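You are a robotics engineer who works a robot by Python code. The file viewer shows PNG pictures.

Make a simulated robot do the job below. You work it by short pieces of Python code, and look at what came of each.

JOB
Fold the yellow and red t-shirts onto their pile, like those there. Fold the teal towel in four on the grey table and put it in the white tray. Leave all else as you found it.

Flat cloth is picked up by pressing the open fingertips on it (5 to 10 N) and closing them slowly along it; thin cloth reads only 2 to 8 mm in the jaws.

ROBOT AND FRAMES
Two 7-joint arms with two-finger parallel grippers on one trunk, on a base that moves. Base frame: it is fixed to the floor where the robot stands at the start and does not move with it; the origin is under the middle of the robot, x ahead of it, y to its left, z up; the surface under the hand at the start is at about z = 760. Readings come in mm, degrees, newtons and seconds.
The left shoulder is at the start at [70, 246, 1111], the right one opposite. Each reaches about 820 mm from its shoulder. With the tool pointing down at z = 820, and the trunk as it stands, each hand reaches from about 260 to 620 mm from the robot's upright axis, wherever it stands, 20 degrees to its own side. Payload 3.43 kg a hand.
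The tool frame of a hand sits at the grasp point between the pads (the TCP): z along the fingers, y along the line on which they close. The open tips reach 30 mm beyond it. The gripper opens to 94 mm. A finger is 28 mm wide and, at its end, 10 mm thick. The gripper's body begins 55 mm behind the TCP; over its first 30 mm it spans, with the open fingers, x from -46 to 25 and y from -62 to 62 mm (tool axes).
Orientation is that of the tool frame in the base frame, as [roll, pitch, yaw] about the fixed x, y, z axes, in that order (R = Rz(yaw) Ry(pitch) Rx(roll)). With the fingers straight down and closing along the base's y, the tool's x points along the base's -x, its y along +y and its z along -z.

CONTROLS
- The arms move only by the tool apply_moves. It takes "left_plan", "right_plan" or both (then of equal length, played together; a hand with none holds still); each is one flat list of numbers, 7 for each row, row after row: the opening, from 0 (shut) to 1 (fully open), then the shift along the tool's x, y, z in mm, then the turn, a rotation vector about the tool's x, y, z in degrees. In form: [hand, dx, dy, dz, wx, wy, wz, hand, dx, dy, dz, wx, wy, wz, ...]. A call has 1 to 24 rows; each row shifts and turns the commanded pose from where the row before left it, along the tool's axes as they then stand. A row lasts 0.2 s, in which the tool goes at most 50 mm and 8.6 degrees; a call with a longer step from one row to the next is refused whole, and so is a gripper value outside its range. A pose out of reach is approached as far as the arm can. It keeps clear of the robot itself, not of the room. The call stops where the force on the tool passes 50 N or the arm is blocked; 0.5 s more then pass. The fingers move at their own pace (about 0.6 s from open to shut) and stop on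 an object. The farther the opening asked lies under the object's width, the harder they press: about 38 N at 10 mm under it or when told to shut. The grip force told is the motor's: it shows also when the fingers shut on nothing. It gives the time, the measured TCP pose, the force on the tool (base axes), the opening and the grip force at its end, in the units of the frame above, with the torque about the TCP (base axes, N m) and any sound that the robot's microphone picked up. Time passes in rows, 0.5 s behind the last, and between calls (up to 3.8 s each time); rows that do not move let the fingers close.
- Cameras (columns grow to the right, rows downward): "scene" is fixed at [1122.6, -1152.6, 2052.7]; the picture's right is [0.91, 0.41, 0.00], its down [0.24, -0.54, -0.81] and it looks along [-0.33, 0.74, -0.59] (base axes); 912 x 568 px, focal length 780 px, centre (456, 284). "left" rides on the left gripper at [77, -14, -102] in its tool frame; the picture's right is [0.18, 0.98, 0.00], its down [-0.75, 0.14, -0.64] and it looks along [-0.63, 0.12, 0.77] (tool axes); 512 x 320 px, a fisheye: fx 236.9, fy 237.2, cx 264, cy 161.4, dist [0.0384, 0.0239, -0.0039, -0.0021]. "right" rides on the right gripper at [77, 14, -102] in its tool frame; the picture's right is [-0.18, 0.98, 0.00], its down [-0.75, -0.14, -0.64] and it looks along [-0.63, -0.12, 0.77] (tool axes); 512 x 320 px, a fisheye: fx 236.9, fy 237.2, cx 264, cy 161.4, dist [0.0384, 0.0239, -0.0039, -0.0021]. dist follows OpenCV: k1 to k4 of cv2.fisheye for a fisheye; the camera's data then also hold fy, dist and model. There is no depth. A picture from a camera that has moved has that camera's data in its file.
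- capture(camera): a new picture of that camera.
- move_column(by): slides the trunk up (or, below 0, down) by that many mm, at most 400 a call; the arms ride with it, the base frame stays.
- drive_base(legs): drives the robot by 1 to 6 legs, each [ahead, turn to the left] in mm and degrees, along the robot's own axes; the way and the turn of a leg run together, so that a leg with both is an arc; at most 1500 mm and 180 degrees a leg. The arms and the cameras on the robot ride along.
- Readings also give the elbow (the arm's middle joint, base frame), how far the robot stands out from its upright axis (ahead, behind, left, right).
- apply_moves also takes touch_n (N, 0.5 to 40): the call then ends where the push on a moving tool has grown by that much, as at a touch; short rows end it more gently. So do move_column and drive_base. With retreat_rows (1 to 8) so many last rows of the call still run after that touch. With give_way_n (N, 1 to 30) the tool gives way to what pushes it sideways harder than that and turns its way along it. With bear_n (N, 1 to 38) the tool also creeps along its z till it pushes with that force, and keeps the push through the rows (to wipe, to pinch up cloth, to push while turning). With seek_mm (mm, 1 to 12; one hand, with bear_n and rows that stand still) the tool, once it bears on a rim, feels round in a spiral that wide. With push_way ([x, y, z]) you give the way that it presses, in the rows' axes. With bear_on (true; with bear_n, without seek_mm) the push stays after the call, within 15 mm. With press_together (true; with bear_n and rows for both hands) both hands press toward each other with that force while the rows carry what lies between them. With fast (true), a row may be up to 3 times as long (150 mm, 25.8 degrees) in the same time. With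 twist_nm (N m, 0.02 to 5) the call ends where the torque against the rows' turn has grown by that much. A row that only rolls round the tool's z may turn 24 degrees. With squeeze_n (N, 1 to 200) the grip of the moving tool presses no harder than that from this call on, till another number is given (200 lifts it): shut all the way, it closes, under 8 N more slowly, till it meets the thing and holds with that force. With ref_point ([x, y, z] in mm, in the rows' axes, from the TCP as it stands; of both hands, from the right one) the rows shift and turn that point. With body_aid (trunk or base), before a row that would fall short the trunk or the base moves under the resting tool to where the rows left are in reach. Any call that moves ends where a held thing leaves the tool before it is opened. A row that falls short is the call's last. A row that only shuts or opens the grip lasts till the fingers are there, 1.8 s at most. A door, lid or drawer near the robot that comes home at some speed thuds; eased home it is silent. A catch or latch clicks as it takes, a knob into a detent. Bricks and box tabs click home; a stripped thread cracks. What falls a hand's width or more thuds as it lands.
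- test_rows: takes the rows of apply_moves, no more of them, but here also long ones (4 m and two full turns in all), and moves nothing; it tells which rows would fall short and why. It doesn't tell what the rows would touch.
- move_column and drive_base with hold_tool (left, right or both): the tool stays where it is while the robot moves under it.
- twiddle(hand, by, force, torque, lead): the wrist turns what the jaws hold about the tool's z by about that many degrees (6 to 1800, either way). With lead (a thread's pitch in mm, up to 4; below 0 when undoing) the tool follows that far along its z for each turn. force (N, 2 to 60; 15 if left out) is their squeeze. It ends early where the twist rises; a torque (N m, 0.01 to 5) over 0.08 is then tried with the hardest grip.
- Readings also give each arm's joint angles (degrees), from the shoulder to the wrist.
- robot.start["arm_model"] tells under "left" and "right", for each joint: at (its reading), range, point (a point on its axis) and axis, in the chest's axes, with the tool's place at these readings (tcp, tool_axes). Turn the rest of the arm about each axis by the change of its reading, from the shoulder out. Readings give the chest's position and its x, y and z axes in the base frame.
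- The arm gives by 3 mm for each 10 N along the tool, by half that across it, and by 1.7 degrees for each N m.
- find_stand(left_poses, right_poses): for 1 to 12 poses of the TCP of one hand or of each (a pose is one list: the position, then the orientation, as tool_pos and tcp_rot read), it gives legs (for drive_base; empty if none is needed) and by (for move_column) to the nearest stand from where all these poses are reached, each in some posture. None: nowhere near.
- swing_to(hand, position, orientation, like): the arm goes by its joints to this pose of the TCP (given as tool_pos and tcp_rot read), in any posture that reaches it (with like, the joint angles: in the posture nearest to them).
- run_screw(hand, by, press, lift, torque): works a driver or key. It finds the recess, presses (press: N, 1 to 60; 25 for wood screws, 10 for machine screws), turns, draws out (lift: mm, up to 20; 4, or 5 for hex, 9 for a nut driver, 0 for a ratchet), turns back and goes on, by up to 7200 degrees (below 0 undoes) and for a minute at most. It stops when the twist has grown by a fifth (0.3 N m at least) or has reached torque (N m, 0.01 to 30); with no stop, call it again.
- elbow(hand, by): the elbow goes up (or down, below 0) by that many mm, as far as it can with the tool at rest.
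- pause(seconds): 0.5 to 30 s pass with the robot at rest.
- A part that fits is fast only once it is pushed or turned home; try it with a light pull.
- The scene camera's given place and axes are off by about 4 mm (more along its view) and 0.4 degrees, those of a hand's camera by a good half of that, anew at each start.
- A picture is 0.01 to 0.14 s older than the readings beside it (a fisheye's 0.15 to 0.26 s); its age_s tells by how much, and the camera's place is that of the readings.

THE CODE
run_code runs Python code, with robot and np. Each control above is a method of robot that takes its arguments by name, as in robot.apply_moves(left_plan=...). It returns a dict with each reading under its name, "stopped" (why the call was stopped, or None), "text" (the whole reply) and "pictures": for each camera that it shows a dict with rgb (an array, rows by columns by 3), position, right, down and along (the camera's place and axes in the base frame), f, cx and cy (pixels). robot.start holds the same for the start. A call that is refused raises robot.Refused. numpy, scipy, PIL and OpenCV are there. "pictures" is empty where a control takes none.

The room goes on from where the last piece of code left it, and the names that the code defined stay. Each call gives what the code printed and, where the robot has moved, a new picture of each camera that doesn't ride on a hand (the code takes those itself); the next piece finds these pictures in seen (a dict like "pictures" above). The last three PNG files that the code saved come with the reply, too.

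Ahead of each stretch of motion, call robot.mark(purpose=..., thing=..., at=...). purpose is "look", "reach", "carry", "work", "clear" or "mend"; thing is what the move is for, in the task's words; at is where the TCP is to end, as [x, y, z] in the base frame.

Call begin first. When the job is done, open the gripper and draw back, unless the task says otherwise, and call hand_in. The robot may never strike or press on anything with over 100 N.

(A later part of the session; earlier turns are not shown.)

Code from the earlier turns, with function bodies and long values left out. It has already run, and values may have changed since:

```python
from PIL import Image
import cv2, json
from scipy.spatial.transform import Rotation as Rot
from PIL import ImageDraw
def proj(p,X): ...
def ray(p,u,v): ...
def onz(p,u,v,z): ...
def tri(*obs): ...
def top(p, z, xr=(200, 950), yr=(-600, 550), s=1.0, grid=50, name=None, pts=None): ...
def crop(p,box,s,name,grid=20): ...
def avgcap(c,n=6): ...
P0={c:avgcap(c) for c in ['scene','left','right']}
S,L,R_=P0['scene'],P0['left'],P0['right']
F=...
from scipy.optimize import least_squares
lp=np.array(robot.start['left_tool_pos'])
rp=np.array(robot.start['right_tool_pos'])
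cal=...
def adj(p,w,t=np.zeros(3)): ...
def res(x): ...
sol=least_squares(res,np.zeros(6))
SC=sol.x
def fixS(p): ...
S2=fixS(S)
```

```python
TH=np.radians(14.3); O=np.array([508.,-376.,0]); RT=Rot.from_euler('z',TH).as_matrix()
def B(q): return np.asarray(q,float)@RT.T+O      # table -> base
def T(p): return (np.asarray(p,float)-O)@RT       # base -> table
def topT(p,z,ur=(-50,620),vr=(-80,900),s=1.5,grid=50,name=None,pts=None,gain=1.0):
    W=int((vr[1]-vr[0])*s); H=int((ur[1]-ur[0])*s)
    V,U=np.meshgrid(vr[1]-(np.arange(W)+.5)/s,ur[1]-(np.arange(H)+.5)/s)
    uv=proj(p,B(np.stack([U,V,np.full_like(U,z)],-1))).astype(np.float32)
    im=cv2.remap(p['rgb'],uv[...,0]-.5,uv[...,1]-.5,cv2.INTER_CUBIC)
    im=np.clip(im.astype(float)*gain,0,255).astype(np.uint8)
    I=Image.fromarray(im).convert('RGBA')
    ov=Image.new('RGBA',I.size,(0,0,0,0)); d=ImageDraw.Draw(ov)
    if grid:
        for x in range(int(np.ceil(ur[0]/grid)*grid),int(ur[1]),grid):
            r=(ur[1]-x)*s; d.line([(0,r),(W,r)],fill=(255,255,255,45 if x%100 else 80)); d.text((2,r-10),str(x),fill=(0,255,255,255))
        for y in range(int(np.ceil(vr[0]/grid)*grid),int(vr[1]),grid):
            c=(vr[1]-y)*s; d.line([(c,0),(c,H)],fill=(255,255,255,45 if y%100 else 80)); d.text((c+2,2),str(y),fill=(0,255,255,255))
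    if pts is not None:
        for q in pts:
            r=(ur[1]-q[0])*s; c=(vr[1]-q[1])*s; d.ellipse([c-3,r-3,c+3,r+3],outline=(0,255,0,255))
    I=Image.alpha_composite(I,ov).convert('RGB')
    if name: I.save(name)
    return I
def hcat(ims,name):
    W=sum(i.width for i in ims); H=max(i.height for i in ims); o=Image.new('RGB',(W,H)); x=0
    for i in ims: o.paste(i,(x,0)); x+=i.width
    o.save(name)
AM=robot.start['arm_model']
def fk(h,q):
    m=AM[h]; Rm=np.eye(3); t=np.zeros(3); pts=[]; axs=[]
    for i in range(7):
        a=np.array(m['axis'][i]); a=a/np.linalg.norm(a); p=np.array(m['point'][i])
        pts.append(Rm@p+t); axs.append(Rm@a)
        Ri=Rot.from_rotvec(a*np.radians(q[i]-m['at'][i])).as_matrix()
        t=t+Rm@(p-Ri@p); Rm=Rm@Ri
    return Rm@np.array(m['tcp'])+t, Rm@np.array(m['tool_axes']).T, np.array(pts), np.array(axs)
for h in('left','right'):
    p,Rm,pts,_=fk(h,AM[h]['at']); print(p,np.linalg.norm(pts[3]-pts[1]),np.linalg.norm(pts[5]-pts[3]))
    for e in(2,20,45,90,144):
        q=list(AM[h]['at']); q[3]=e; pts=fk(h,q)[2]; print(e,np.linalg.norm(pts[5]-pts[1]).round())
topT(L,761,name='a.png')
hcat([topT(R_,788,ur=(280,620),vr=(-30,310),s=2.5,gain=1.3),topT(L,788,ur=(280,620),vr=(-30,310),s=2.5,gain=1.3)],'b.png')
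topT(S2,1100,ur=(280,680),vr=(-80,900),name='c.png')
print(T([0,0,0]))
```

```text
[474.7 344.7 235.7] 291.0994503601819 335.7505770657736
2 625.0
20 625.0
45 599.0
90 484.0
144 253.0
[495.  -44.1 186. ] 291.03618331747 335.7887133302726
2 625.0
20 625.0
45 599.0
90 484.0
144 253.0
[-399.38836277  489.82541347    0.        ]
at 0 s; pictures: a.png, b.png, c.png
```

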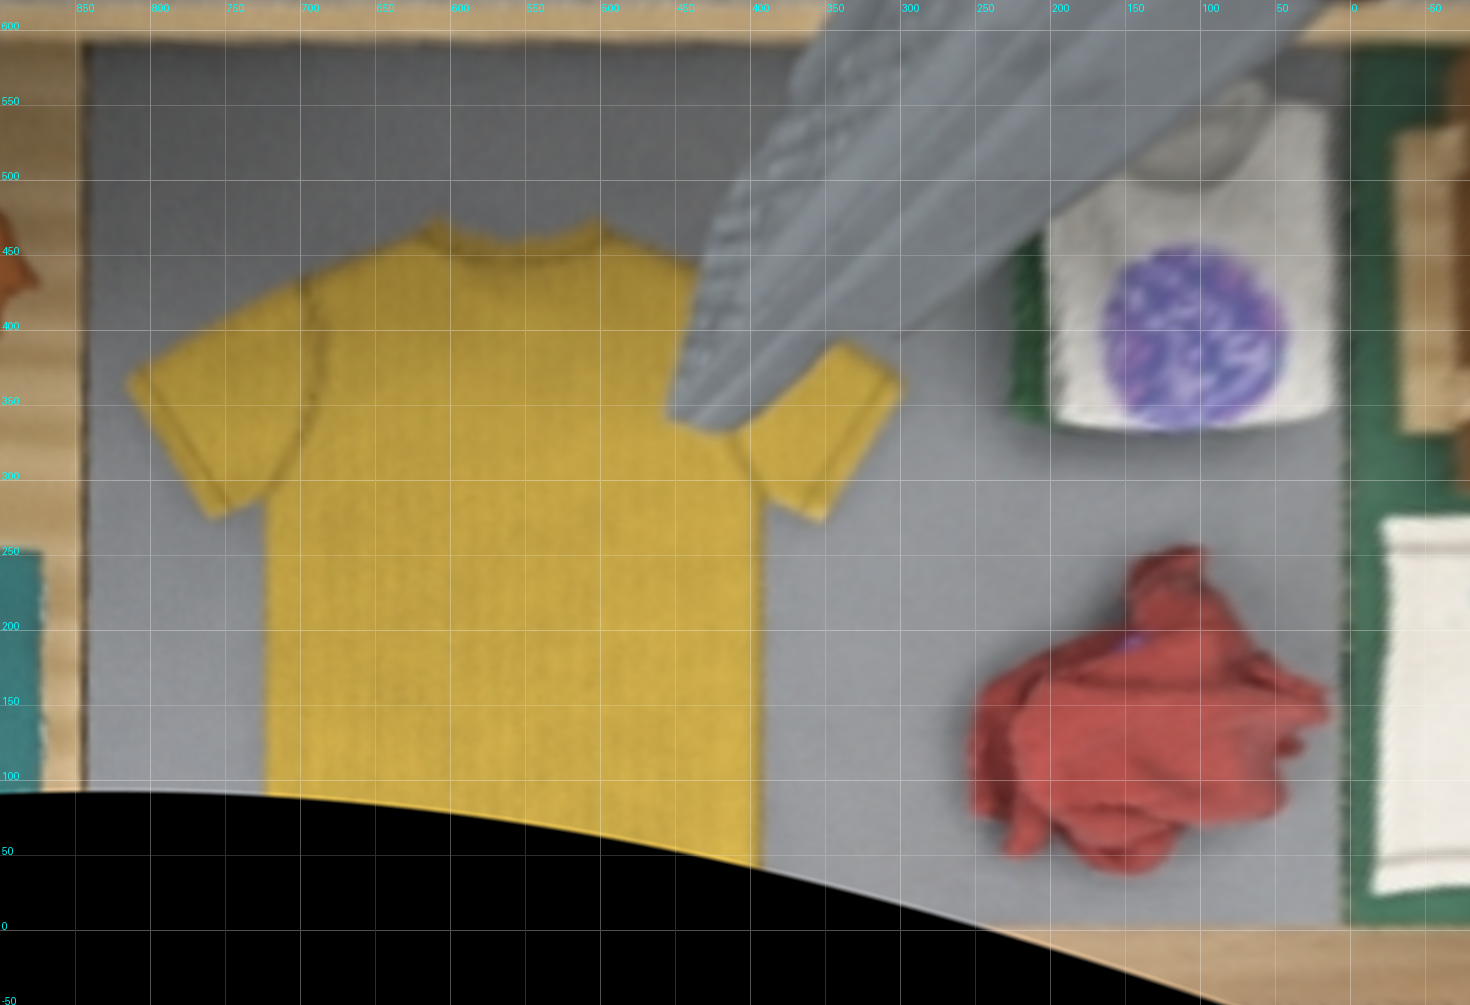

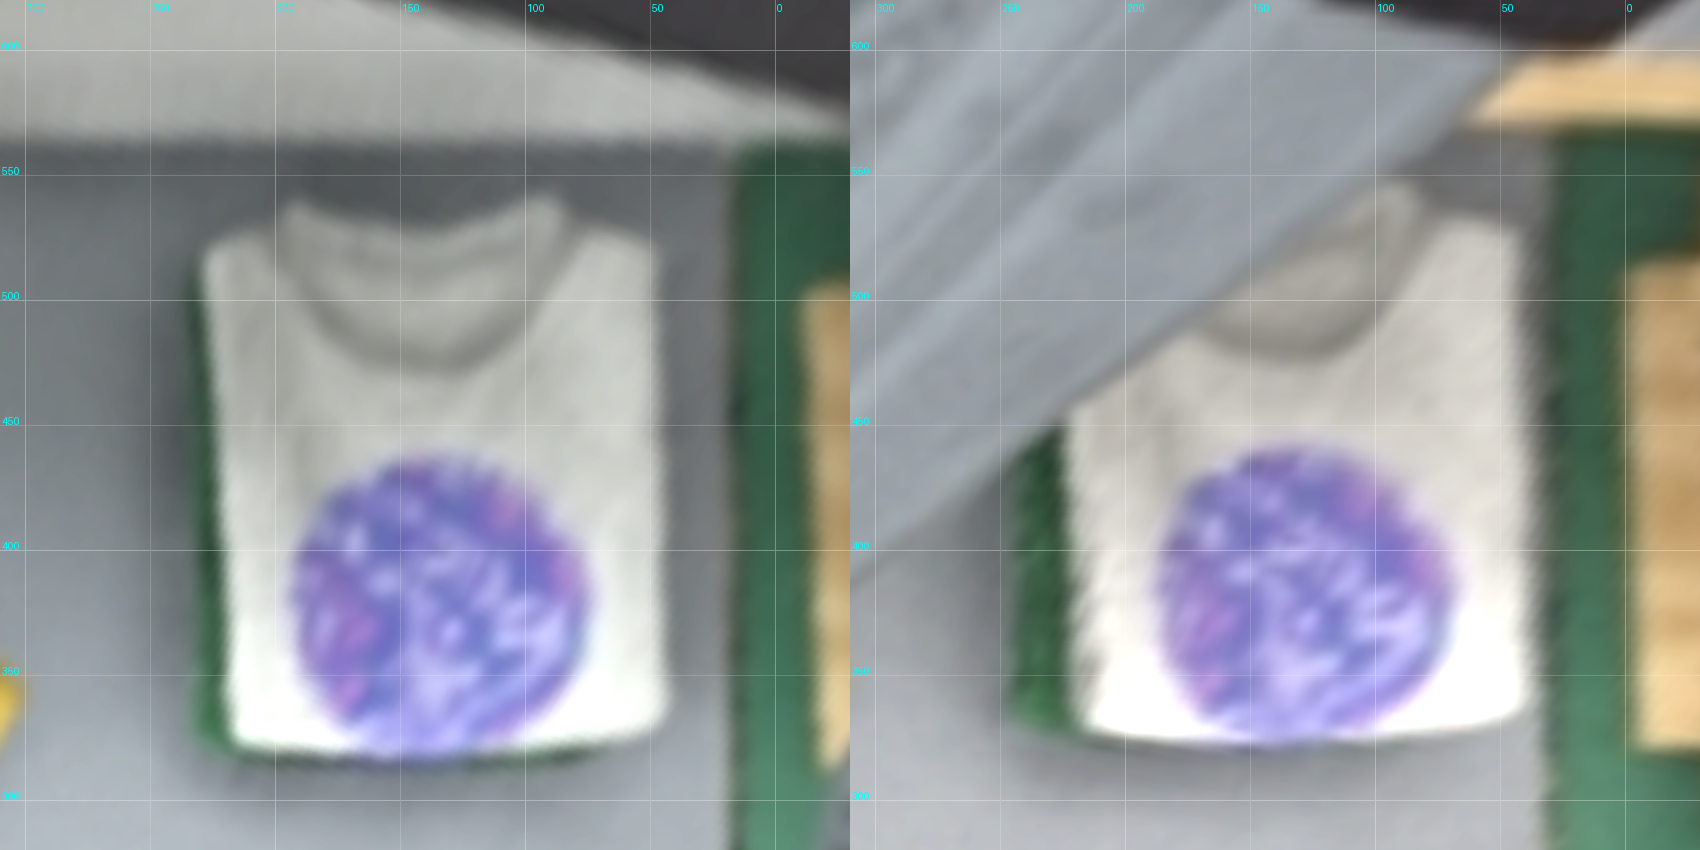

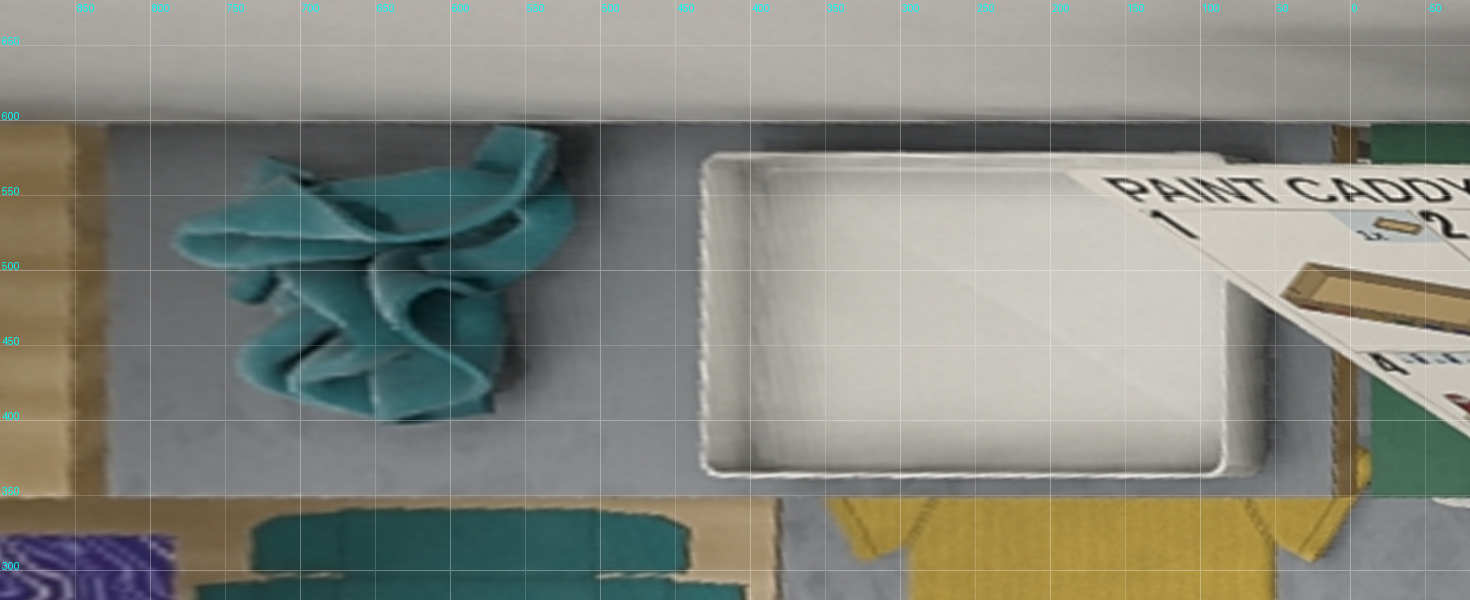

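```python
R0=np.diag([-1.,1,-1])
def rx(a): return Rot.from_euler('x',a,degrees=True).as_matrix()
def ry(a): return Rot.from_euler('y',a,degrees=True).as_matrix()
def rz(a): return Rot.from_euler('z',a,degrees=True).as_matrix()
def ori(yaw=0,fwd=0,side=0,az=0): return rz(az)@rx(side)@ry(-fwd)@rz(yaw)@R0   # table frame
ST=dict(robot.start)
def upd(r):
    for k,v in r.items():
        if k not in('pictures',): ST[k]=v
    return r
def pose(h):  # fingertip-centre pose in the table frame
    Rm=RT.T@Rot.from_euler('xyz',ST[h+'_tcp_rot'],degrees=True).as_matrix()
    return T(ST[h+'_tool_pos'])+30*Rm[:,2],Rm
def chest(stand=None):
    if stand is None: return T(ST['chest position']),RT.T@np.array(ST['chest axes']).T
    return np.array([stand[0],stand[1],stand[3]]),rz(stand[2])
def ik(h,tip,Rm,q0,stand=None,it=60):
    c,Rc=chest(stand); p=Rc.T@(np.asarray(tip,float)-30*Rm[:,2]-c); Rt=Rc.T@Rm
    q=np.array(q0,float); lo,hi=np.array(AM[h]['range']).T
    for i in range(it):
        pp,Rr,pts,ax=fk(h,q)
        e=np.r_[p-pp,200*Rot.from_matrix(Rt@Rr.T).as_rotvec()]
        if np.linalg.norm(e)<.3: break
        J=np.vstack([np.cross(ax,pp-pts).T,200*ax.T])
        w=np.clip(np.minimum(q-lo,hi-q)/15,.02,1)
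        dq=np.degrees(w*(J.T@np.linalg.solve((J*w)@J.T+100*np.eye(6),e)))
        dq*=min(1,10/np.abs(dq).max()); q=np.clip(q+dq,lo+1,hi-1)
    pp,Rr,pts,ax=fk(h,q)
    return q,np.linalg.norm(e),pts@Rc.T+c
from scipy.spatial.transform import Slerp
from scipy.interpolate import PchipInterpolator
def mkpath(keys,vmax=42,wmax=7.5,n=None,ease=True,kt=None):
    """keys: list of (tip,R,open_mm). returns dense list incl. start"""
    Pk=np.array([k[0] for k in keys],float); Rk=Rot.from_matrix([k[1] for k in keys]); Gk=np.array([k[2] for k in keys],float)
    if kt is None:
        d=np.maximum(np.linalg.norm(np.diff(Pk,axis=0),axis=1)/vmax,np.degrees((Rk[1:]*Rk[:-1].inv()).magnitude())/wmax)
        kt=np.r_[0,np.cumsum(np.maximum(d,.3))]
    kt=np.asarray(kt,float)
    f=PchipInterpolator(kt,Pk); sl=Slerp(kt,Rk)
    def samp(n):
        if ease and n>3:
            w=np.minimum(1,np.minimum(np.arange(n)+1,n-np.arange(n))/2.6); s=np.r_[0,np.cumsum(w)]/w.sum()
        else: s=np.linspace(0,1,n+1)
        t=np.clip(s*kt[-1],0,kt[-1]); return list(zip(f(t),sl(t).as_matrix(),np.interp(t,kt,Gk)))
    if n: return samp(n)
    n=1
    while True:
        pa=samp(n); r=np.array(rows(pa)).reshape(-1,7)
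        if np.linalg.norm(r[:,1:4],axis=1).max()<=min(vmax*1.15,49.5) and np.linalg.norm(r[:,4:],axis=1).max()<=min(wmax*1.14,8.5): return pa
        n+=1
def rows(pa):
    out=[]
    for (p0,Ra,_),(p1,Rb,g) in zip(pa[:-1],pa[1:]):
        d=Ra.T@((p1-30*Rb[:,2])-(p0-30*Ra[:,2])); w=Rot.from_matrix(Ra.T@Rb).as_rotvec(degrees=True)
        out+=[float(np.clip(g/94,0,1))]+[float(x) for x in np.round(d,3)]+[float(x) for x in np.round(w,4)]
    return out
def segd(a,b,c,d):
    s=np.linspace(0,1,12)[:,None]; A=a+(b-a)*s; C=c+(d-c)*s
    return np.linalg.norm(A[:,None]-C[None],axis=2).min()
def shelfd(p):
    du=max(348-p[0],0); dz=max(1078-p[2],p[2]-1100,0); return np.hypot(du,dz)
def caps(h,tip,Rm,pts):
    tcp=tip-30*Rm[:,2]; sg=-1 if h=='left' else 1
    return [(pts[1],pts[3],55),(pts[3],pts[5],50),(pts[5],pts[5],72),(pts[5],tcp-70*Rm[:,2],45),(tcp+Rm@[-5,-40,-70],tcp+Rm@[-5,40,-70],28),(tcp+Rm@[75,14*sg,-105],tcp+Rm@[50,0,-120],25),(tcp-50*Rm[:,2],tip-12*Rm[:,2],15)]
def sim(paths,stand=None,q0=None,every=3,show=True):
    q={h:np.array((q0 or {}).get(h,ST[h+'_joint angles'])) for h in('left','right')}
    n=max(len(p) for p in paths.values()); worst=dict(err=0,shelf=999,arms=999,table=999)
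    for i in range(n):
        C={}; line=f'{i:2d} '
        for h in('left','right'):
            if h in paths: tip,Rm,_=paths[h][min(i,len(paths[h])-1)]
            elif stand is None: tip,Rm=pose(h)
            else: continue
            q[h],e,pts=ik(h,tip,Rm,q[h],stand); C[h]=caps(h,np.asarray(tip,float),Rm,pts)
            sd=min(min(shelfd(a+(b-a)*s) for s in np.linspace(0,1,8))-r for a,b,r in C[h])
            td=min(min(a[2],b[2])-r-760 for a,b,r in C[h][:-1])
            worst['err']=max(worst['err'],e); worst['shelf']=min(worst['shelf'],sd); worst['table']=min(worst['table'],td)
            if h in paths: line+=f"{h[0]} e{e:.0f} q{q[h].round().astype(int)} el{pts[3].round().astype(int)} sh{sd:.0f} | "
        if len(C)==2:
            ad=min(segd(a,b,c,d)-r-s for a,b,r in C['left'] for c,d,s in C['right']); worst['arms']=min(worst['arms'],ad); line+=f'arms {ad:.0f}'
        if show and (i%every==0 or i==n-1): print(line)
    print({k:round(float(v)) for k,v in worst.items()}); return q
def both(kl,kr,**kw):
    n=max(len(mkpath(kl,**kw)),len(mkpath(kr,**kw)))-1
    return {'left':mkpath(kl,n=n,**kw),'right':mkpath(kr,n=n,**kw)}
CV=557.5
def rel(stand,tip,Rm):  # pose planned for a future stand -> same robot-relative pose now
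    c,Rc=chest(); c2,Rc2=chest(stand); c2=c2.copy(); c2[2]=c[2]
    return c+Rc@Rc2.T@(np.asarray(tip,float)-c2),Rc@Rc2.T@Rm
stand=(-235,490,0,1111)
pl=rel(stand,[345,770,860],ori(0,25)); pr=rel(stand,[56,709,860],ori(-90,0,-15))
pa=both([pose('left')+(94,),pl+(40,)],[pose('right')+(94,),pr+(40,)])
q=sim(pa)
print(robot.test_rows(left_plan=rows(pa['left']),right_plan=rows(pa['right']))['text'])
def arc(u,c0,c1,sgn,z0,z1,hh,Rf,g=0,n=8):
    ks=[]
    for s in np.linspace(0,1,n+1):
        ph=np.pi*s; c=(c0+c1)/2+(c0-c1)/2*np.cos(ph)
        ks.append((np.array([u,CV+sgn*c,z0+(z1-z0)*s+hh*np.sin(ph)]),Rf(s),g))
    return ks
f1=both(arc(345,198,-25,1,767,785,85,lambda s:ori(0,25)),arc(76,152,22,1,765,785,45,lambda s:ori(-90,0,-15+75*s)),kt=range(9))
q=sim(f1,stand,q)
f2=both(arc(76,152,22,-1,765,785,45,lambda s:ori(90,0,15-75*s)),arc(345,198,-25,-1,767,785,85,lambda s:ori(0,25)),kt=range(9))
q=sim(f2,stand,q)
```

```text
0 l e0 q[160   1 -21  47 125 151 100] el[-147  694 1374] sh290 | r e0 q[ 152   -8   32   43   45 -140   83] el[-227  250 1350] sh316 | arms 248
 3 l e0 q[167  -4 -20  74 154 111 126] el[-185  677 1387] sh219 | r e0 q[ 164  -12   31   69   35 -111   86] el[-275  284 1372] sh305 | arms 172
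 6 l e0 q[169   1 -10  95 163  74 148] el[-185  700 1389] sh151 | r e0 q[168 -22  40  82  29 -92 111] el[-287  337 1362] sh287 | arms 78
 9 l e0 q[160   7  -4 106 163  42 167] el[-139  719 1370] sh125 | r e0 q[141 -22  63  80  -7 -91 168] el[-191  320 1303] sh305 | arms 11
12 l e39 q[144   7  -2 107 163  15 171] el[ -75  699 1326] sh133 | r e170 q[147 -22  55  76   5 -77 171] el[-209  323 1319] sh289 | arms -5
13 l e46 q[142   7  -1 106 163  12 171] el[ -66  695 1317] sh133 | r e194 q[149 -22  55  77   7 -74 171] el[-215  324 1323] sh291 | arms -2
{'err': 194, 'shelf': 125, 'arms': -9, 'table': 146}
left hand would fall short: row 11, 12, 13 (row 11: joint 5, 7 at its end (1 is at the shoulder); short by 30.0 mm and 2.0 degrees; another posture of the arm reaches the last pose; with body_aid the robot looks for a place from which the rows are in reach)
right hand would fall short: row 9, 10, 11, 12, 13 (row 9: the arm would meet the robot's body; short by 20.0 mm and 4.0 degrees; no clear posture reaches the last pose from here; it does with the tool turned by [15.0, 0.0, 0.0] degrees about the base axes; with body_aid the robot looks for a place from which the rows are in reach)
 0 l e73 q[126   5   0 101 163   1 171] el[  85  761 1258] sh74 | r e208 q[125 -22  44  72 -11 -67 171] el[  61  371 1242] sh53 | arms 14
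 3 l e78 q[136   0   1 105 163   8 171] el[  57  737 1300] sh34 | r e117 q[134 -22  50  87 -13 -46 171] el[  35  373 1278] sh128 | arms -5
 6 l e119 q[141 -15   8 102 163  16 171] el[  33  659 1310] sh19 | r e0 q[134 -15  47 114 -36  -7 169] el[  45  340 1288] sh207 | arms 63
 9 l e148 q[134 -22   9  93 163  17 171] el[  48  624 1274] sh17 | r e0 q[121  -2  31 125 -65  32 154] el[  94  267 1240] sh212 | arms 63
11 l e155 q[129 -22   7  90 163  15 171] el[  62  624 1255] sh31 | r e0 q[111   4  28 122 -77  41 149] el[ 114  237 1192] sh194 | arms 64
{'err': 208, 'shelf': 17, 'arms': -5, 'table': 30}
 0 l e622 q[169 -22  58 120 163   3 171] el[-100  605 1362] sh259 | r e0 q[ 127  -22    2   98 -148    4  168] el[  68  353 1247] sh75 | arms 12
 3 l e0 q[118  -4  57 112  93  55  -3] el[  97  692 1229] sh206 | r e22 q[ 137  -22    4  100 -152   13  171] el[  38  354 1287] sh27 | arms 41
 6 l e0 q[120  25  46 134  76  28   7] el[  80  840 1228] sh207 | r e96 q[ 143  -22    7   93 -150   24  171] el[  20  355 1306] sh-7 | arms 63
 9 l e0 q[119  40  22 135  75 -11   1] el[  49  912 1198] sh234 | r e189 q[ 135  -22    3   86 -142   21  171] el[  46  354 1278] sh-33 | arms 63
11 l e0 q[112  41  19 129  71 -26   5] el[  54  919 1169] sh236 | r e211 q[ 129  -22    1   85 -138   18  171] el[  62  352 1257] sh-16 | arms 64
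{'err': 622, 'shelf': -33, 'arms': 12, 'table': 30}
at 0 s; pictures: scene
```

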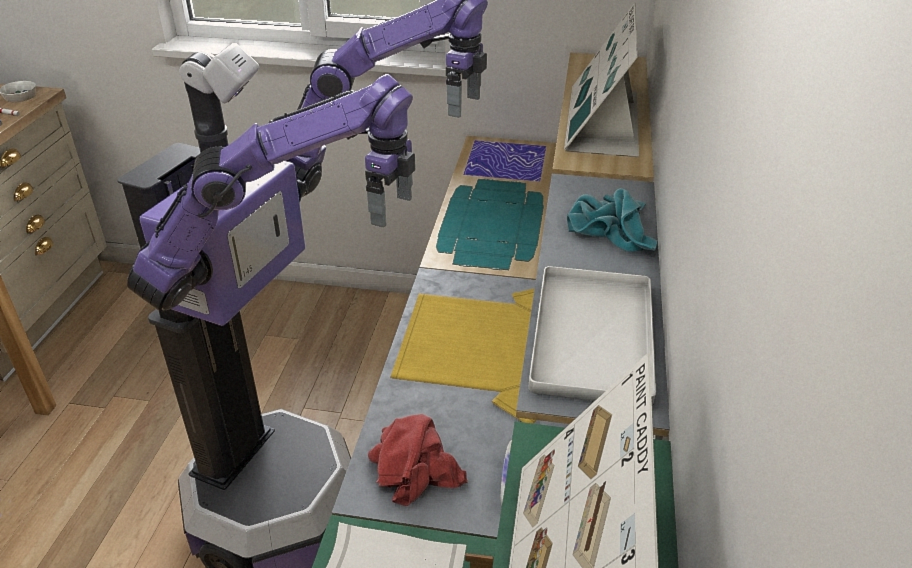

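```python
def unit(a): a=np.asarray(a,float); return a/np.linalg.norm(a,axis=-1,keepdims=True)
def rotv(a,t): return Rot.from_rotvec(np.asarray(t)[...,None]*a).as_matrix()
def pk1(a,p,q):
    p=p-(p@a)[...,None]*a; q=q-(q@a)[...,None]*a
    return np.arctan2(np.cross(p,q)@a,(p*q).sum(-1))
def dec3(a1,a2,a3,Rm,br):
    q=Rm@a3; c=a1@a2; x=q@a1; y=a2@a3
    al=(x-c*y)/(1-c*c); be=(y-c*x)/(1-c*c); n=np.cross(a1,a2)
    g2=(1-al**2-be**2-2*al*be*c)/(n@n); ok=g2>=0
    z=al[:,None]*a1+be[:,None]*a2+br*np.sqrt(np.maximum(g2,0))[:,None]*n
    t2=pk1(a2,np.broadcast_to(a3,z.shape),z); t1=pk1(a1,z,q)
    R3=np.swapaxes(rotv(a1,t1)@rotv(a2,t2),1,2)@Rm
    p=unit(np.cross(a3,[.3,.5,.8])); t3=pk1(a3,np.broadcast_to(p,z.shape),R3@p)
    return np.stack([t1,t2,t3],1),ok
PSI=np.arange(-60,181,5.)   # 0 elbow up, 90 out, 180 down
def allik(h,tip,Rm,stand=None):
    m=AM[h]; A=unit(m['axis']); Pt=np.array(m['point']); at=np.array(m['at']); lo,hi=np.array(m['range']).T
    c,Rc=chest(stand); Rt=Rc.T@Rm; W=Rc.T@(np.asarray(tip,float)-220*Rm[:,2]-c); Sh=Pt[1]
    d=np.linalg.norm(W-Sh)
    if h not in _d4:
        qs=np.linspace(12,144,400); _d4[h]=(qs,np.linalg.norm(rotv(A[3],np.radians(qs-at[3]))@(Pt[5]-Pt[3])+Pt[3]-Sh,axis=1))
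    qs,ds=_d4[h]
    if d>ds[0] or d<ds[-1]: return None
    q4=np.interp(-d,-ds,qs); R4=rotv(A[3],np.radians(q4-at[3])); W0=R4@(Pt[5]-Pt[3])+Pt[3]
    e1=unit(W0-Sh); e2=unit(np.cross(A[3],e1)); 
    if e2@(Pt[3]-Sh)<0: e2=-e2
    F0=np.stack([e1,e2,np.cross(e1,e2)],1)
    n=unit(W-Sh); up=unit(np.array([0,0,1.])-n[2]*n); out=np.cross(up,n)*(1 if h=='left' else -1)
    f2=np.cos(np.radians(PSI))[:,None]*up+np.sin(np.radians(PSI))[:,None]*out
    Rs=np.stack([np.broadcast_to(n,f2.shape),f2,np.cross(n,f2)],2)@F0.T
    El=Rs@(Pt[3]-Sh)+Sh
    best=None
    for br in(1,-1):
        t,ok=dec3(A[0],A[1],A[2],Rs,br); qq=(np.degrees(t)+at[:3]+180)%360-180
        mg=np.where(ok,np.minimum(qq-lo[:3],hi[:3]-qq).min(1),-99)
        mg=np.where(np.abs(qq[:,1])>100,mg-60,mg)
        if best is None: best=(qq,mg)
        else:
            b=mg>best[1]; best=(np.where(b[:,None],qq,best[0]),np.maximum(mg,best[1]))
    Rw=np.swapaxes(Rs@R4,1,2)@Rt@np.linalg.inv(np.array(m['tool_axes']).T)
    res={}
    for br in(1,-1):
        t,ok=dec3(A[4],A[5],A[6],Rw,br); qq=(np.degrees(t)+at[4:]+180)%360-180
        mg=np.where(ok,np.minimum(qq-lo[4:],hi[4:]-qq).min(1),-99)
        Q=np.c_[best[0],np.full(len(PSI),q4),qq]
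        sg=int(np.sign(np.median(qq[ok,1]))) if ok.any() else br
        res[sg]=(Q,np.minimum(mg,best[1]))
    return res,El@Rc.T+c,Rc@W+c,Rc@Sh+c
_d4={}
def fmap(h,path,stand=None,every=1):
    print('     psi '+''.join('|' if p%45==0 else ' ' for p in PSI),'(| = -45,0,45,90,135,180)  j6>0 / j6<0')
    for i,(tip,Rm,_) in enumerate(path):
        if i%every and i!=len(path)-1: continue
        s=allik(h,tip,Rm,stand)
        if s is None: print(f'{h[0]} {i:2d} out of reach'); continue
        ln=[]
        for sg in(1,-1):
            if sg not in s[0]: ln.append(' '*len(PSI)); continue
            Q,mg=s[0][sg]; ln.append(''.join('.' if m<0 else('s' if abs(q[5])<20 else('+' if m<15 else '#')) for m,q in zip(mg,Q)))
        print(f'{h[0]} {i:2d} {Q[0,3]:3.0f} ',ln[0],' ',ln[1])
for h in('left','right'):
    s=allik(h,*pose(h)); 
    for sg in s[0]:
        k=np.argmin(np.linalg.norm(s[1]-T(ST[h+'_elbow']),axis=1)); print(h,sg,PSI[k],s[0][sg][0][k].round())
for uv,y in(((225,322),-170),((305,248),170),((295,166),170),((210,240),-170)):
    d=ray(S2,*uv); print((S2['position']+d*(y-S2['position'][1])/d[1]).round())
stand=(-320,520,0,1111)
fmap('left',f1['left'],stand,3); fmap('right',f1['right'],stand,3); fmap('left',f2['left'],stand,3); fmap('right',f2['right'],stand,3)
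```

```text
left -1 -10.0 [ 160.    0.  -22.   47.   70. -151.   45.]
left 1 -10.0 [160.   0. -22.  47. 125. 151.  99.]
right -1 10.0 [ 152.   -8.   32.   43.   46. -140.   83.]
right 1 10.0 [152.  -8.  32.  43. 117. 140. 155.]
[ 139. -170.  967.]
[119. 170. 943.]
[ 123.  170. 1174.]
[ 148. -170. 1182.]
     psi    |        |        |        |        |        | (| = -45,0,45,90,135,180)  j6>0 / j6<0
l  0  78  ......+++ss..sss################+++++............   ......+++sssssss#####################+++.........
l  3  82  .......+++...++#################+++++............   .......++++###########################+++........
l  6  78  ............++####################++++...........   .........+++++#########################++++......
l  9  65  ............++++++##################+++++........   ............++++++#######################++++....
l 11  61  .............++++++##################++++++......   .............++++++######################++++....
     psi    |        |        |        |        |        | (| = -45,0,45,90,135,180)  j6>0 / j6<0
r  0  41  .................................................   .................................................
r  3  75  .....................++++++++++++++++++++++++....   ......................+++++++++++++++++++++++....
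r  6 105  .............++s..ss########################+++++   .............++sssss+.....+++++++++++++++++++++++
r  9 113  ...................+ssss.sss############+++++....   ...........++++#####ssssssss##+++++++++++++++....
r 11 110  ...........++++........sss.sss##########++++.....   ...........++++########sssssss##########++++.....
     psi    |        |        |        |        |        | (| = -45,0,45,90,135,180)  j6>0 / j6<0
l  0  70  .......................++++++++++++++++++++......   .......................++++++++++++++++++++......
l  3  92  ................++++++####################++++...   ................++....++++++##############++++...
l  6 115  ............+++ss.ss#####################++++++..   ............+++sssss#++.......+++++++++++++++++..
l  9 118  ..................+++ss.sss##########++++........   .........++++########ssssss##########++++........
l 11 114  .........+++++++.....++++..+#########+++.........   .........+++#########################+++.........
     psi    |        |        |        |        |        | (| = -45,0,45,90,135,180)  j6>0 / j6<0
r  0  76  ........+s..ss####################+++++..........   ........+sssss#########################+++.......
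r  3  78  ............+#####################++++...........   .........++++##########################+++.......
r  6  69  ...........++++++##################+++++.........   ...........++++++#######################++++.....
r  9  49  ................+++++++++#############++++++.....   ................+++++++++#############+++++++....
r 11  43  .................++++++++++++++##++++++++++++....   .................++++++++++++++##++++++++++++....
at 0 s; pictures: none, as the robot has not moved
```

```python
def sol(h,tip,Rm,psi,sg,stand=None):
    s=allik(h,tip,Rm,stand); k=np.argmin(abs(PSI-psi)); return s[0][sg][0][k],s[0][sg][1][k],s[1][k]
stand=(-320,557,0,1111)
f1=both(arc(345,198,-25,1,767,785,85,lambda s:ori(0,25)),arc(76,152,22,1,765,785,45,lambda s:ori(-90,0,60*s)),kt=range(9))
f2=both(arc(76,152,22,-1,765,785,45,lambda s:ori(90,0,-60*s)),arc(345,198,-25,-1,767,785,85,lambda s:ori(0,25)),kt=range(9))
fmap('left',f1['left'],stand,3); fmap('right',f1['right'],stand,3)
for sg in(1,-1):
    for nm,f in(('far',f1['left']),('near',f2['left'])):
        for i in(0,5,-1):
            q,mg,el=sol('left',*f[i][:2],80,sg,stand); print(sg,nm,i,q.round(),round(mg),el.round())
    for yaw in(-180,-90,0,90):
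        print(sg,'yaw',yaw,sol('left',[200,700,765],ori(yaw),80,sg,stand)[0].round())
q0={'left':sol('left',*f1['left'][0][:2],75,1,stand)[0],'right':sol('right',*f1['right'][0][:2],85,1,stand)[0]}
sim(f1,stand,q0,2);
```

```text
psi    |        |        |        |        |        | (| = -45,0,45,90,135,180)  j6>0 / j6<0
l  0  77  .......++ss..ss##################+++++...........   .......++ssssss#######################+++........
l  3  80  ........++..++###################+++++...........   ........+++++##########################+++.......
l  6  67  ............+++++##################+++++.........   ............+++++########################+++.....
l  9  53  ..............++++++++################++++++.....   ..............++++++++####################+++....
     psi    |        |        |        |        |        | (| = -45,0,45,90,135,180)  j6>0 / j6<0
r  0  75  .....................++++++++++++++++++++++++++..   ......................+++++++++++++++++++++++++..
r  3  98  ................++++#########################++++   ...............+++++....++++++++++++++##+++++++++
r  6 116  ...........++++++#sss.ssss##############+++++....   ...........++++###ssssssss+++++..................
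r  9 112  ..........++++++......++s..ss#########++++.......   ..........+++###########sssss#########++++.......
1 far 0 [  83.   36.   76.   77.   51.   63. -145.] 27 [-1.000e+00  9.480e+02  1.075e+03]
1 far 5 [  92.   19.   78.   73.   51.   78. -142.] 30 [  33.  869. 1115.]
1 far -1 [  84.    0.   75.   53.   51.   72. -137.] 23 [  37.  775. 1072.]
1 near 0 [ 86. -10.  73.  76.  65.  87. -29.] 13 [  28.  723. 1082.]
1 near 5 [ 91.  29.  71. 113.  77.  45. -20.] 52 [  16.  921. 1107.]
1 near -1 [ 79.  47.  65. 112. 139.  18. -88.] 25 [ -39.  996. 1057.]
1 yaw -180 [87. 36. 74. 92. 62. 86. 32.]
1 yaw -90 [ 87.  36.  74.  92.  62.  86. 122.]
1 yaw 0 [  87.   36.   74.   92.   62.   86. -148.]
1 yaw 90 [ 87.  36.  74.  92.  62.  86. -58.]
-1 far 0 [ 83.  36.  76.  77. -95. -63.  70.] 59 [-1.000e+00  9.480e+02  1.075e+03]
-1 far 5 [ 92.  19.  78.  73. -85. -78.  82.] 42 [  33.  869. 1115.]
-1 far -1 [ 84.   0.  75.  53. -89. -72.  82.] 23 [  37.  775. 1072.]
-1 near 0 [  86.  -10.   73.   76.  -65.  -87. -158.] 13 [  28.  723. 1082.]
-1 near 5 [  91.   29.   71.  113.  -80.  -45. -177.] -5 [  16.  921. 1107.]
-1 near -1 [ 79.  47.  65. 112. -32. -18. 101.] 70 [ -39.  996. 1057.]
-1 yaw -180 [ 87.  36.  74.  92. -68. -86. -98.]
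-1 yaw -90 [ 87.  36.  74.  92. -68. -86.  -8.]
-1 yaw 0 [ 87.  36.  74.  92. -68. -86.  82.]
-1 yaw 90 [ 87.  36.  74.  92. -68. -86. 172.]
 0 l e0 q[  87   35   70   77   55   60 -142] el[   3  945 1089] sh75 | r e0 q[ 83 -10  76  75  59  91 -30] el[  27  388 1068] sh215 | arms 24
 2 l e0 q[  92   35   70   80   56   65 -144] el[   4  945 1110] sh46 | r e0 q[ 82   0  81  87  58  84 -26] el[  36  338 1066] sh209 | arms 48
 4 l e0 q[  96   25   72   78   57   73 -142] el[  23  902 1132] sh26 | r e0 q[ 77  21  87 106  58  71 -25] el[  22  232 1044] sh207 | arms 65
 6 l e0 q[  94   10   73   67   56   75 -138] el[  40  826 1121] sh29 | r e0 q[ 65  41  93 116  67  53 -35] el[ -35  142 1011] sh218 | arms 67
 8 l e0 q[  87    1   72   55   55   71 -137] el[  39  778 1088] sh53 | r e0 q[ 51  49  98 114  88  38 -59] el[-84 110 982] sh247 | arms 64
 9 l e0 q[  86    0   72   54   55   70 -136] el[  38  773 1079] sh62 | r e0 q[ 47  50 100 112  95  37 -67] el[-92 109 973] sh256 | arms 64
{'err': 0, 'shelf': 26, 'arms': 24, 'table': 30}
at 0 s; pictures: none, as the robot has not moved
```

```python
stand=(-305,506,10,1111)
for nm,f in(('f1',f1),('f2',f2)):
    for h in f: fmap(h,f[h],stand,3)
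    q0={h:sol(h,*f[h][0][:2],85,1,stand)[0] for h in f}
    sim(f,stand,q0,4);
```

```text
psi    |        |        |        |        |        | (| = -45,0,45,90,135,180)  j6>0 / j6<0
l  0  68  ........+++...+++#############++++++.....+.......   ........+++++##########################+++.......
l  3  73  .........+...+++##############++++++.....++......   .........+++++#########################++++......
l  6  62  ..............++++++##############+++++..........   ..............++++++#####################++++....
l  9  50  .................++++++++++#########++++++.......   .................++++++++++##########+++++++++...
     psi    |        |        |        |        |        | (| = -45,0,45,90,135,180)  j6>0 / j6<0
r  0  77  ...................+++++++++###########+++++++++.   ...................+++++++++###########+++++++++.
r  3 101  ................+++##########################++++   ..............++++..+++++####################++++
r  6 123  ...................sssssss##############++++.....   ...........+++###ssss.ssss+++++++++..............
r  9 120  ..........+++++++++++++sssssssss######+++........   ..........+++##########sssssssss######+++........
 0 l e0 q[  80   26   81   68   52   64 -157] el[ -33  907 1058] sh75 | r e0 q[ 83  -6  76  77  59  90 -22] el[  73  384 1069] sh215 | arms 3
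 4 l e0 q[  89   18   82   71   52   76 -153] el[ -10  872 1103] sh26 | r e0 q[ 78  25  86 111  53  70 -11] el[  87  228 1050] sh207 | arms 65
 8 l e0 q[  82   -5   80   52   48   73 -146] el[   9  755 1067] sh53 | r e0 q[ 55  56  90 122  74  25 -33] el[  -3   84 1005] sh247 | arms 64
 9 l e0 q[  81   -6   80   50   48   72 -146] el[   7  750 1059] sh62 | r e0 q[ 53  56  90 120  83  21 -41] el[ -8  81 999] sh256 | arms 64
{'err': 0, 'shelf': 26, 'arms': 3, 'table': 30}
     psi    |        |        |        |        |        | (| = -45,0,45,90,135,180)  j6>0 / j6<0
l  0  80  ......................+++++++++++++++++++++++++..   .......................++++++++++++++++++++++++..
l  3  99  ................+++++########################++++   ................++++++.....++++++++++++++++++++++
l  6 114  ............+++####ss.ss#################+++++...   ............+++####sssss######++++++++++++++++...
l  9 108  ..........++.......+++++..++###########++++......   ..........++++#########################++++......
     psi    |        |        |        |        |        | (| = -45,0,45,90,135,180)  j6>0 / j6<0
r  0  92  .......ssss.ssss####################+++..........   .......sssssssss#####################+++.........
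r  3  94  ........s...s######################++++..........   ........sssss########################++++........
r  6  79  ...........++++######################++++........   ...........++++#########################++++.....
r  9  66  ............++++++######################+++++....   ............++++++#######################++++....
 0 l e0 q[ 83 -12  75  80  59  90 -34] el[   7  723 1070] sh215 | r e0 q[  78   49   82   92   38   72 -136] el[  44  115 1065] sh75 | arms 39
 4 l e0 q[ 76  19  87 107  61  72 -33] el[ -20  874 1042] sh207 | r e0 q[  88   38   84   91   40   86 -137] el[  75  165 1100] sh26 | arms 66
 8 l e0 q[ 51  45 100 110  93  48 -73] el[-135  972  973] sh247 | r e0 q[  81   12   83   68   37   83 -131] el[  93  292 1065] sh53 | arms 64
 9 l e0 q[ 48  45 102 108  97  47 -79] el[-143  971  964] sh256 | r e0 q[  80   12   83   66   37   82 -130] el[  92  297 1058] sh62 | arms 64
{'err': 0, 'shelf': 26, 'arms': 39, 'table': 30}
at 0 s; pictures: none, as the robot has not moved
```

```python
def swing(h,tip,Rm,psi=85,sg=1,like=None):
    if like is None:
        like,mg,el=sol(h,tip,Rm,psi,sg); print('like',like.round(),round(mg),el.round())
    r=upd(robot.swing_to(hand=h,position=[float(x) for x in B(np.asarray(tip,float)-30*Rm[:,2])],orientation=[float(x) for x in Rot.from_matrix(RT@Rm).as_euler('xyz',degrees=True)],like=[float(x) for x in like]))
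    stat(r); return r
def stat(r=None):
    if r is not None and r.get('stopped'): print('STOPPED',r['stopped'])
    for h in('left','right'):
        tip,Rm=pose(h)
        print(h[0],'tip',tip.round(1),'z',Rm[:,2].round(2),'x',Rm[:,0].round(2),'F',(np.array(ST[h+'_ft_force'])@RT).round(1),'w',ST[h+'_width'],'g',ST[h+'_gripper_force'],'q',np.round(ST[h+'_joint angles']).astype(int),'el',T(ST[h+'_elbow']).round())
    c,Rc=chest(); print('chest',c.round(),round(np.degrees(np.arctan2(Rc[1,0],Rc[0,0])),1),'t',ST['time'])
def mark(purpose,thing,tip,Rm=None):
    at=B(np.asarray(tip,float)-(30*Rm[:,2] if Rm is not None else np.array([0,0,-30.])))
    robot.mark(purpose=purpose,thing=thing,at=[float(round(x)) for x in at])
def cam(c,n=4):
    p=avgcap(c,n); return fixS(p) if c=='scene' else p
def big(p,name=None,s=2,rot=False):
    im=Image.fromarray(p['rgb']); im=im.resize((int(im.width*s),int(im.height*s)),Image.BICUBIC)
    if rot: im=im.rotate(180)
    if name: im.save(name)
    return im
tip=np.array([-70,400,940.]); Rm=ori(-25)
mark('reach','yellow t-shirt',tip,Rm)
r=swing('right',tip,Rm,80,1); print(r['text'])
p=cam('right'); big(p,'a.png',3,True)
```

```text
like [ 104.   25.   87.  120.   69.  105. -108.] 48 [-156.   76. 1174.]
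l tip [ 146.4  706.7 1315.9] z [-0. -0. -1.] x [-0.97  0.25  0.  ] F [0.  0.  0.3] w 93.9 g 0.1 q [160   1 -22  47 125 151 100] el [-147.  694. 1374.]
r tip [-69.8 400.  939.8] z [-0. -0. -1.] x [-0.91  0.42  0.  ] F [-0.5  0.1  0. ] w 93.9 g 0.0 q [ 105   25   86  120   70  104 -108] el [-157.   76. 1179.]
chest [-399.  490. 1111.] -14.3 t 5.2
time: 5.2
left_tool_pos: [475.3, 345.0, 1345.9]
left_tcp_rot: [-179.9, 0.0, 179.9]
left_ft_force: [0.0, 0.0, 0.3]
left_ft_torque: [0.01, 0.0, 0.0]
left_width: 93.9
left_gripper_force: 0.1
left_joint angles: [160.3, 0.6, -21.5, 47.3, 124.7, 150.9, 99.8]
left_elbow: [194.0, 260.0, 1374.0]
right_tool_pos: [341.6, -5.6, 969.8]
right_tcp_rot: [-179.9, 0.0, 169.3]
right_ft_force: [-0.5, 0.0, 0.0]
right_ft_torque: [0.0, -0.05, 0.01]
right_width: 93.9
right_gripper_force: 0.0
right_joint angles: [104.7, 24.8, 86.3, 119.9, 70.5, 103.5, -107.5]
right_elbow: [337.0, -341.0, 1179.0]
trunk travel left (down, up): [-691.0, 149.0]
robot x, y, heading: [-2.3, 3.7, -0.1]
stands out: [530.0, 270.0, 410.0, 400.0]
chest position: [0.2, 0.1, 1110.7]
chest axes: [[1.0, 0.0, -0.0001], [0.0, 1.0, -0.0001], [0.0001, 0.0001, 1.0]]
at 5 s; pictures: scene, a.png
```

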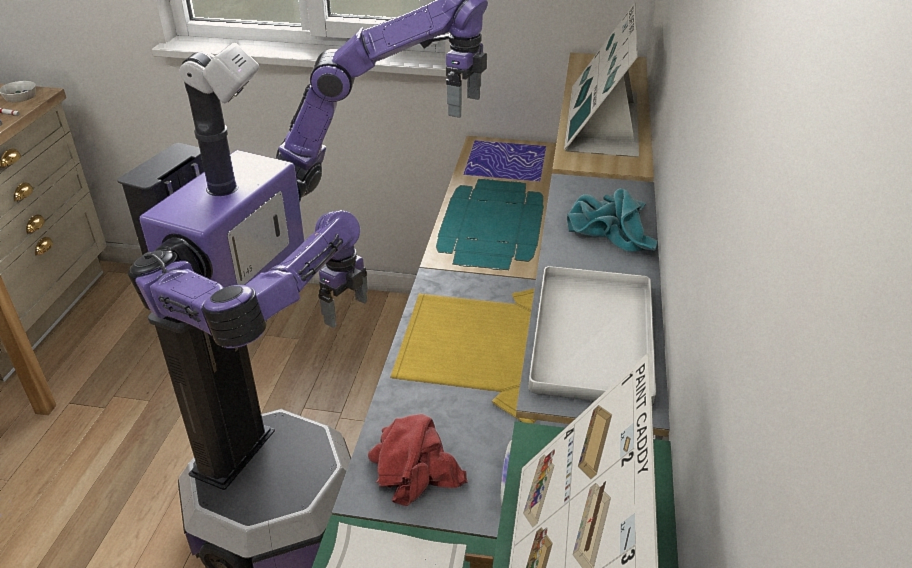

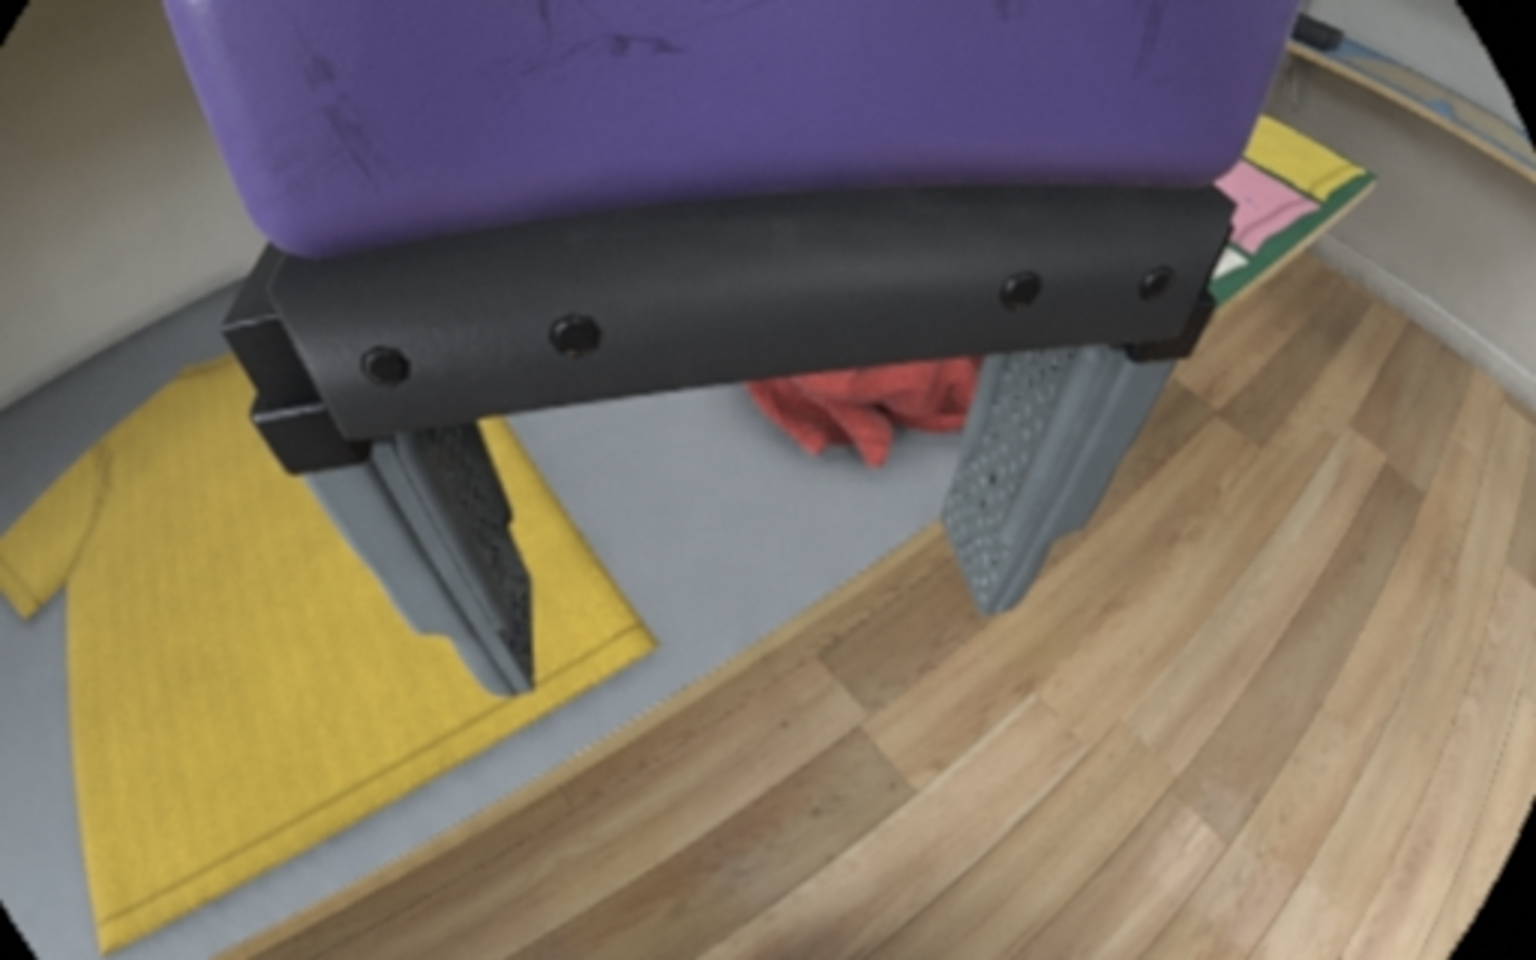

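```python
PR1=p
mark('reach','yellow t-shirt',rel((-399,490,-14.3,1111),*pose('right'))[0]+[110,120,0])
r=upd(robot.drive_base(legs=[[0,19.3],[95,0]])); stat(r)
tip=np.array([300,775,870.]); Rm=ori(180,25)
mark('reach','yellow t-shirt',tip,Rm)
r=swing('left',tip,Rm,80,1)
pl=cam('left'); pr=cam('right')
hcat([big(pl,None,1.7),big(pr,None,1.7,True)],'a.png')
hcat([topT(pl,761,ur=(0,500),vr=(500,900),s=1.8),topT(pr,761,ur=(0,500),vr=(300,800),s=1.8)],'b.png')
```

```text
l tip [ 139.6  886.3 1314.9] z [-0. -0. -1.] x [-1.   -0.09  0.  ] F [-0.5 -0.5 -0.4] w 93.9 g 0.1 q [160   1 -22  47 124 151 100] el [-136.  776. 1374.]
r tip [ 38.1 524.7 938.9] z [-0. -0. -1.] x [-1.   0.1  0. ] F [-0.6  0.1  0.1] w 93.9 g 0.1 q [ 105   25   86  120   70  104 -108] el [  62.  191. 1179.]
chest [-302.  499. 1111.] 5.3 t 7.8
like [97. 48. 75. 95. 55. 72. 27.] 71 [ -62.  967. 1129.]
l tip [300.2 775.1 870. ] z [ 0.42  0.   -0.91] x [ 0.91 -0.    0.42] F [ 1.2 -0.  -0.8] w 93.9 g 0.1 q [97 48 74 95 56 72 27] el [ -62.  965. 1130.]
r tip [ 36.1 524.6 939.9] z [-0. -0. -1.] x [-1.   0.1 -0. ] F [-0.5 -0.3 -0.4] w 93.9 g 0.1 q [ 105   25   86  120   70  103 -107] el [  62.  191. 1179.]
chest [-304.  499. 1111.] 5.3 t 10.9
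at 11 s; pictures: scene, a.png, b.png
```

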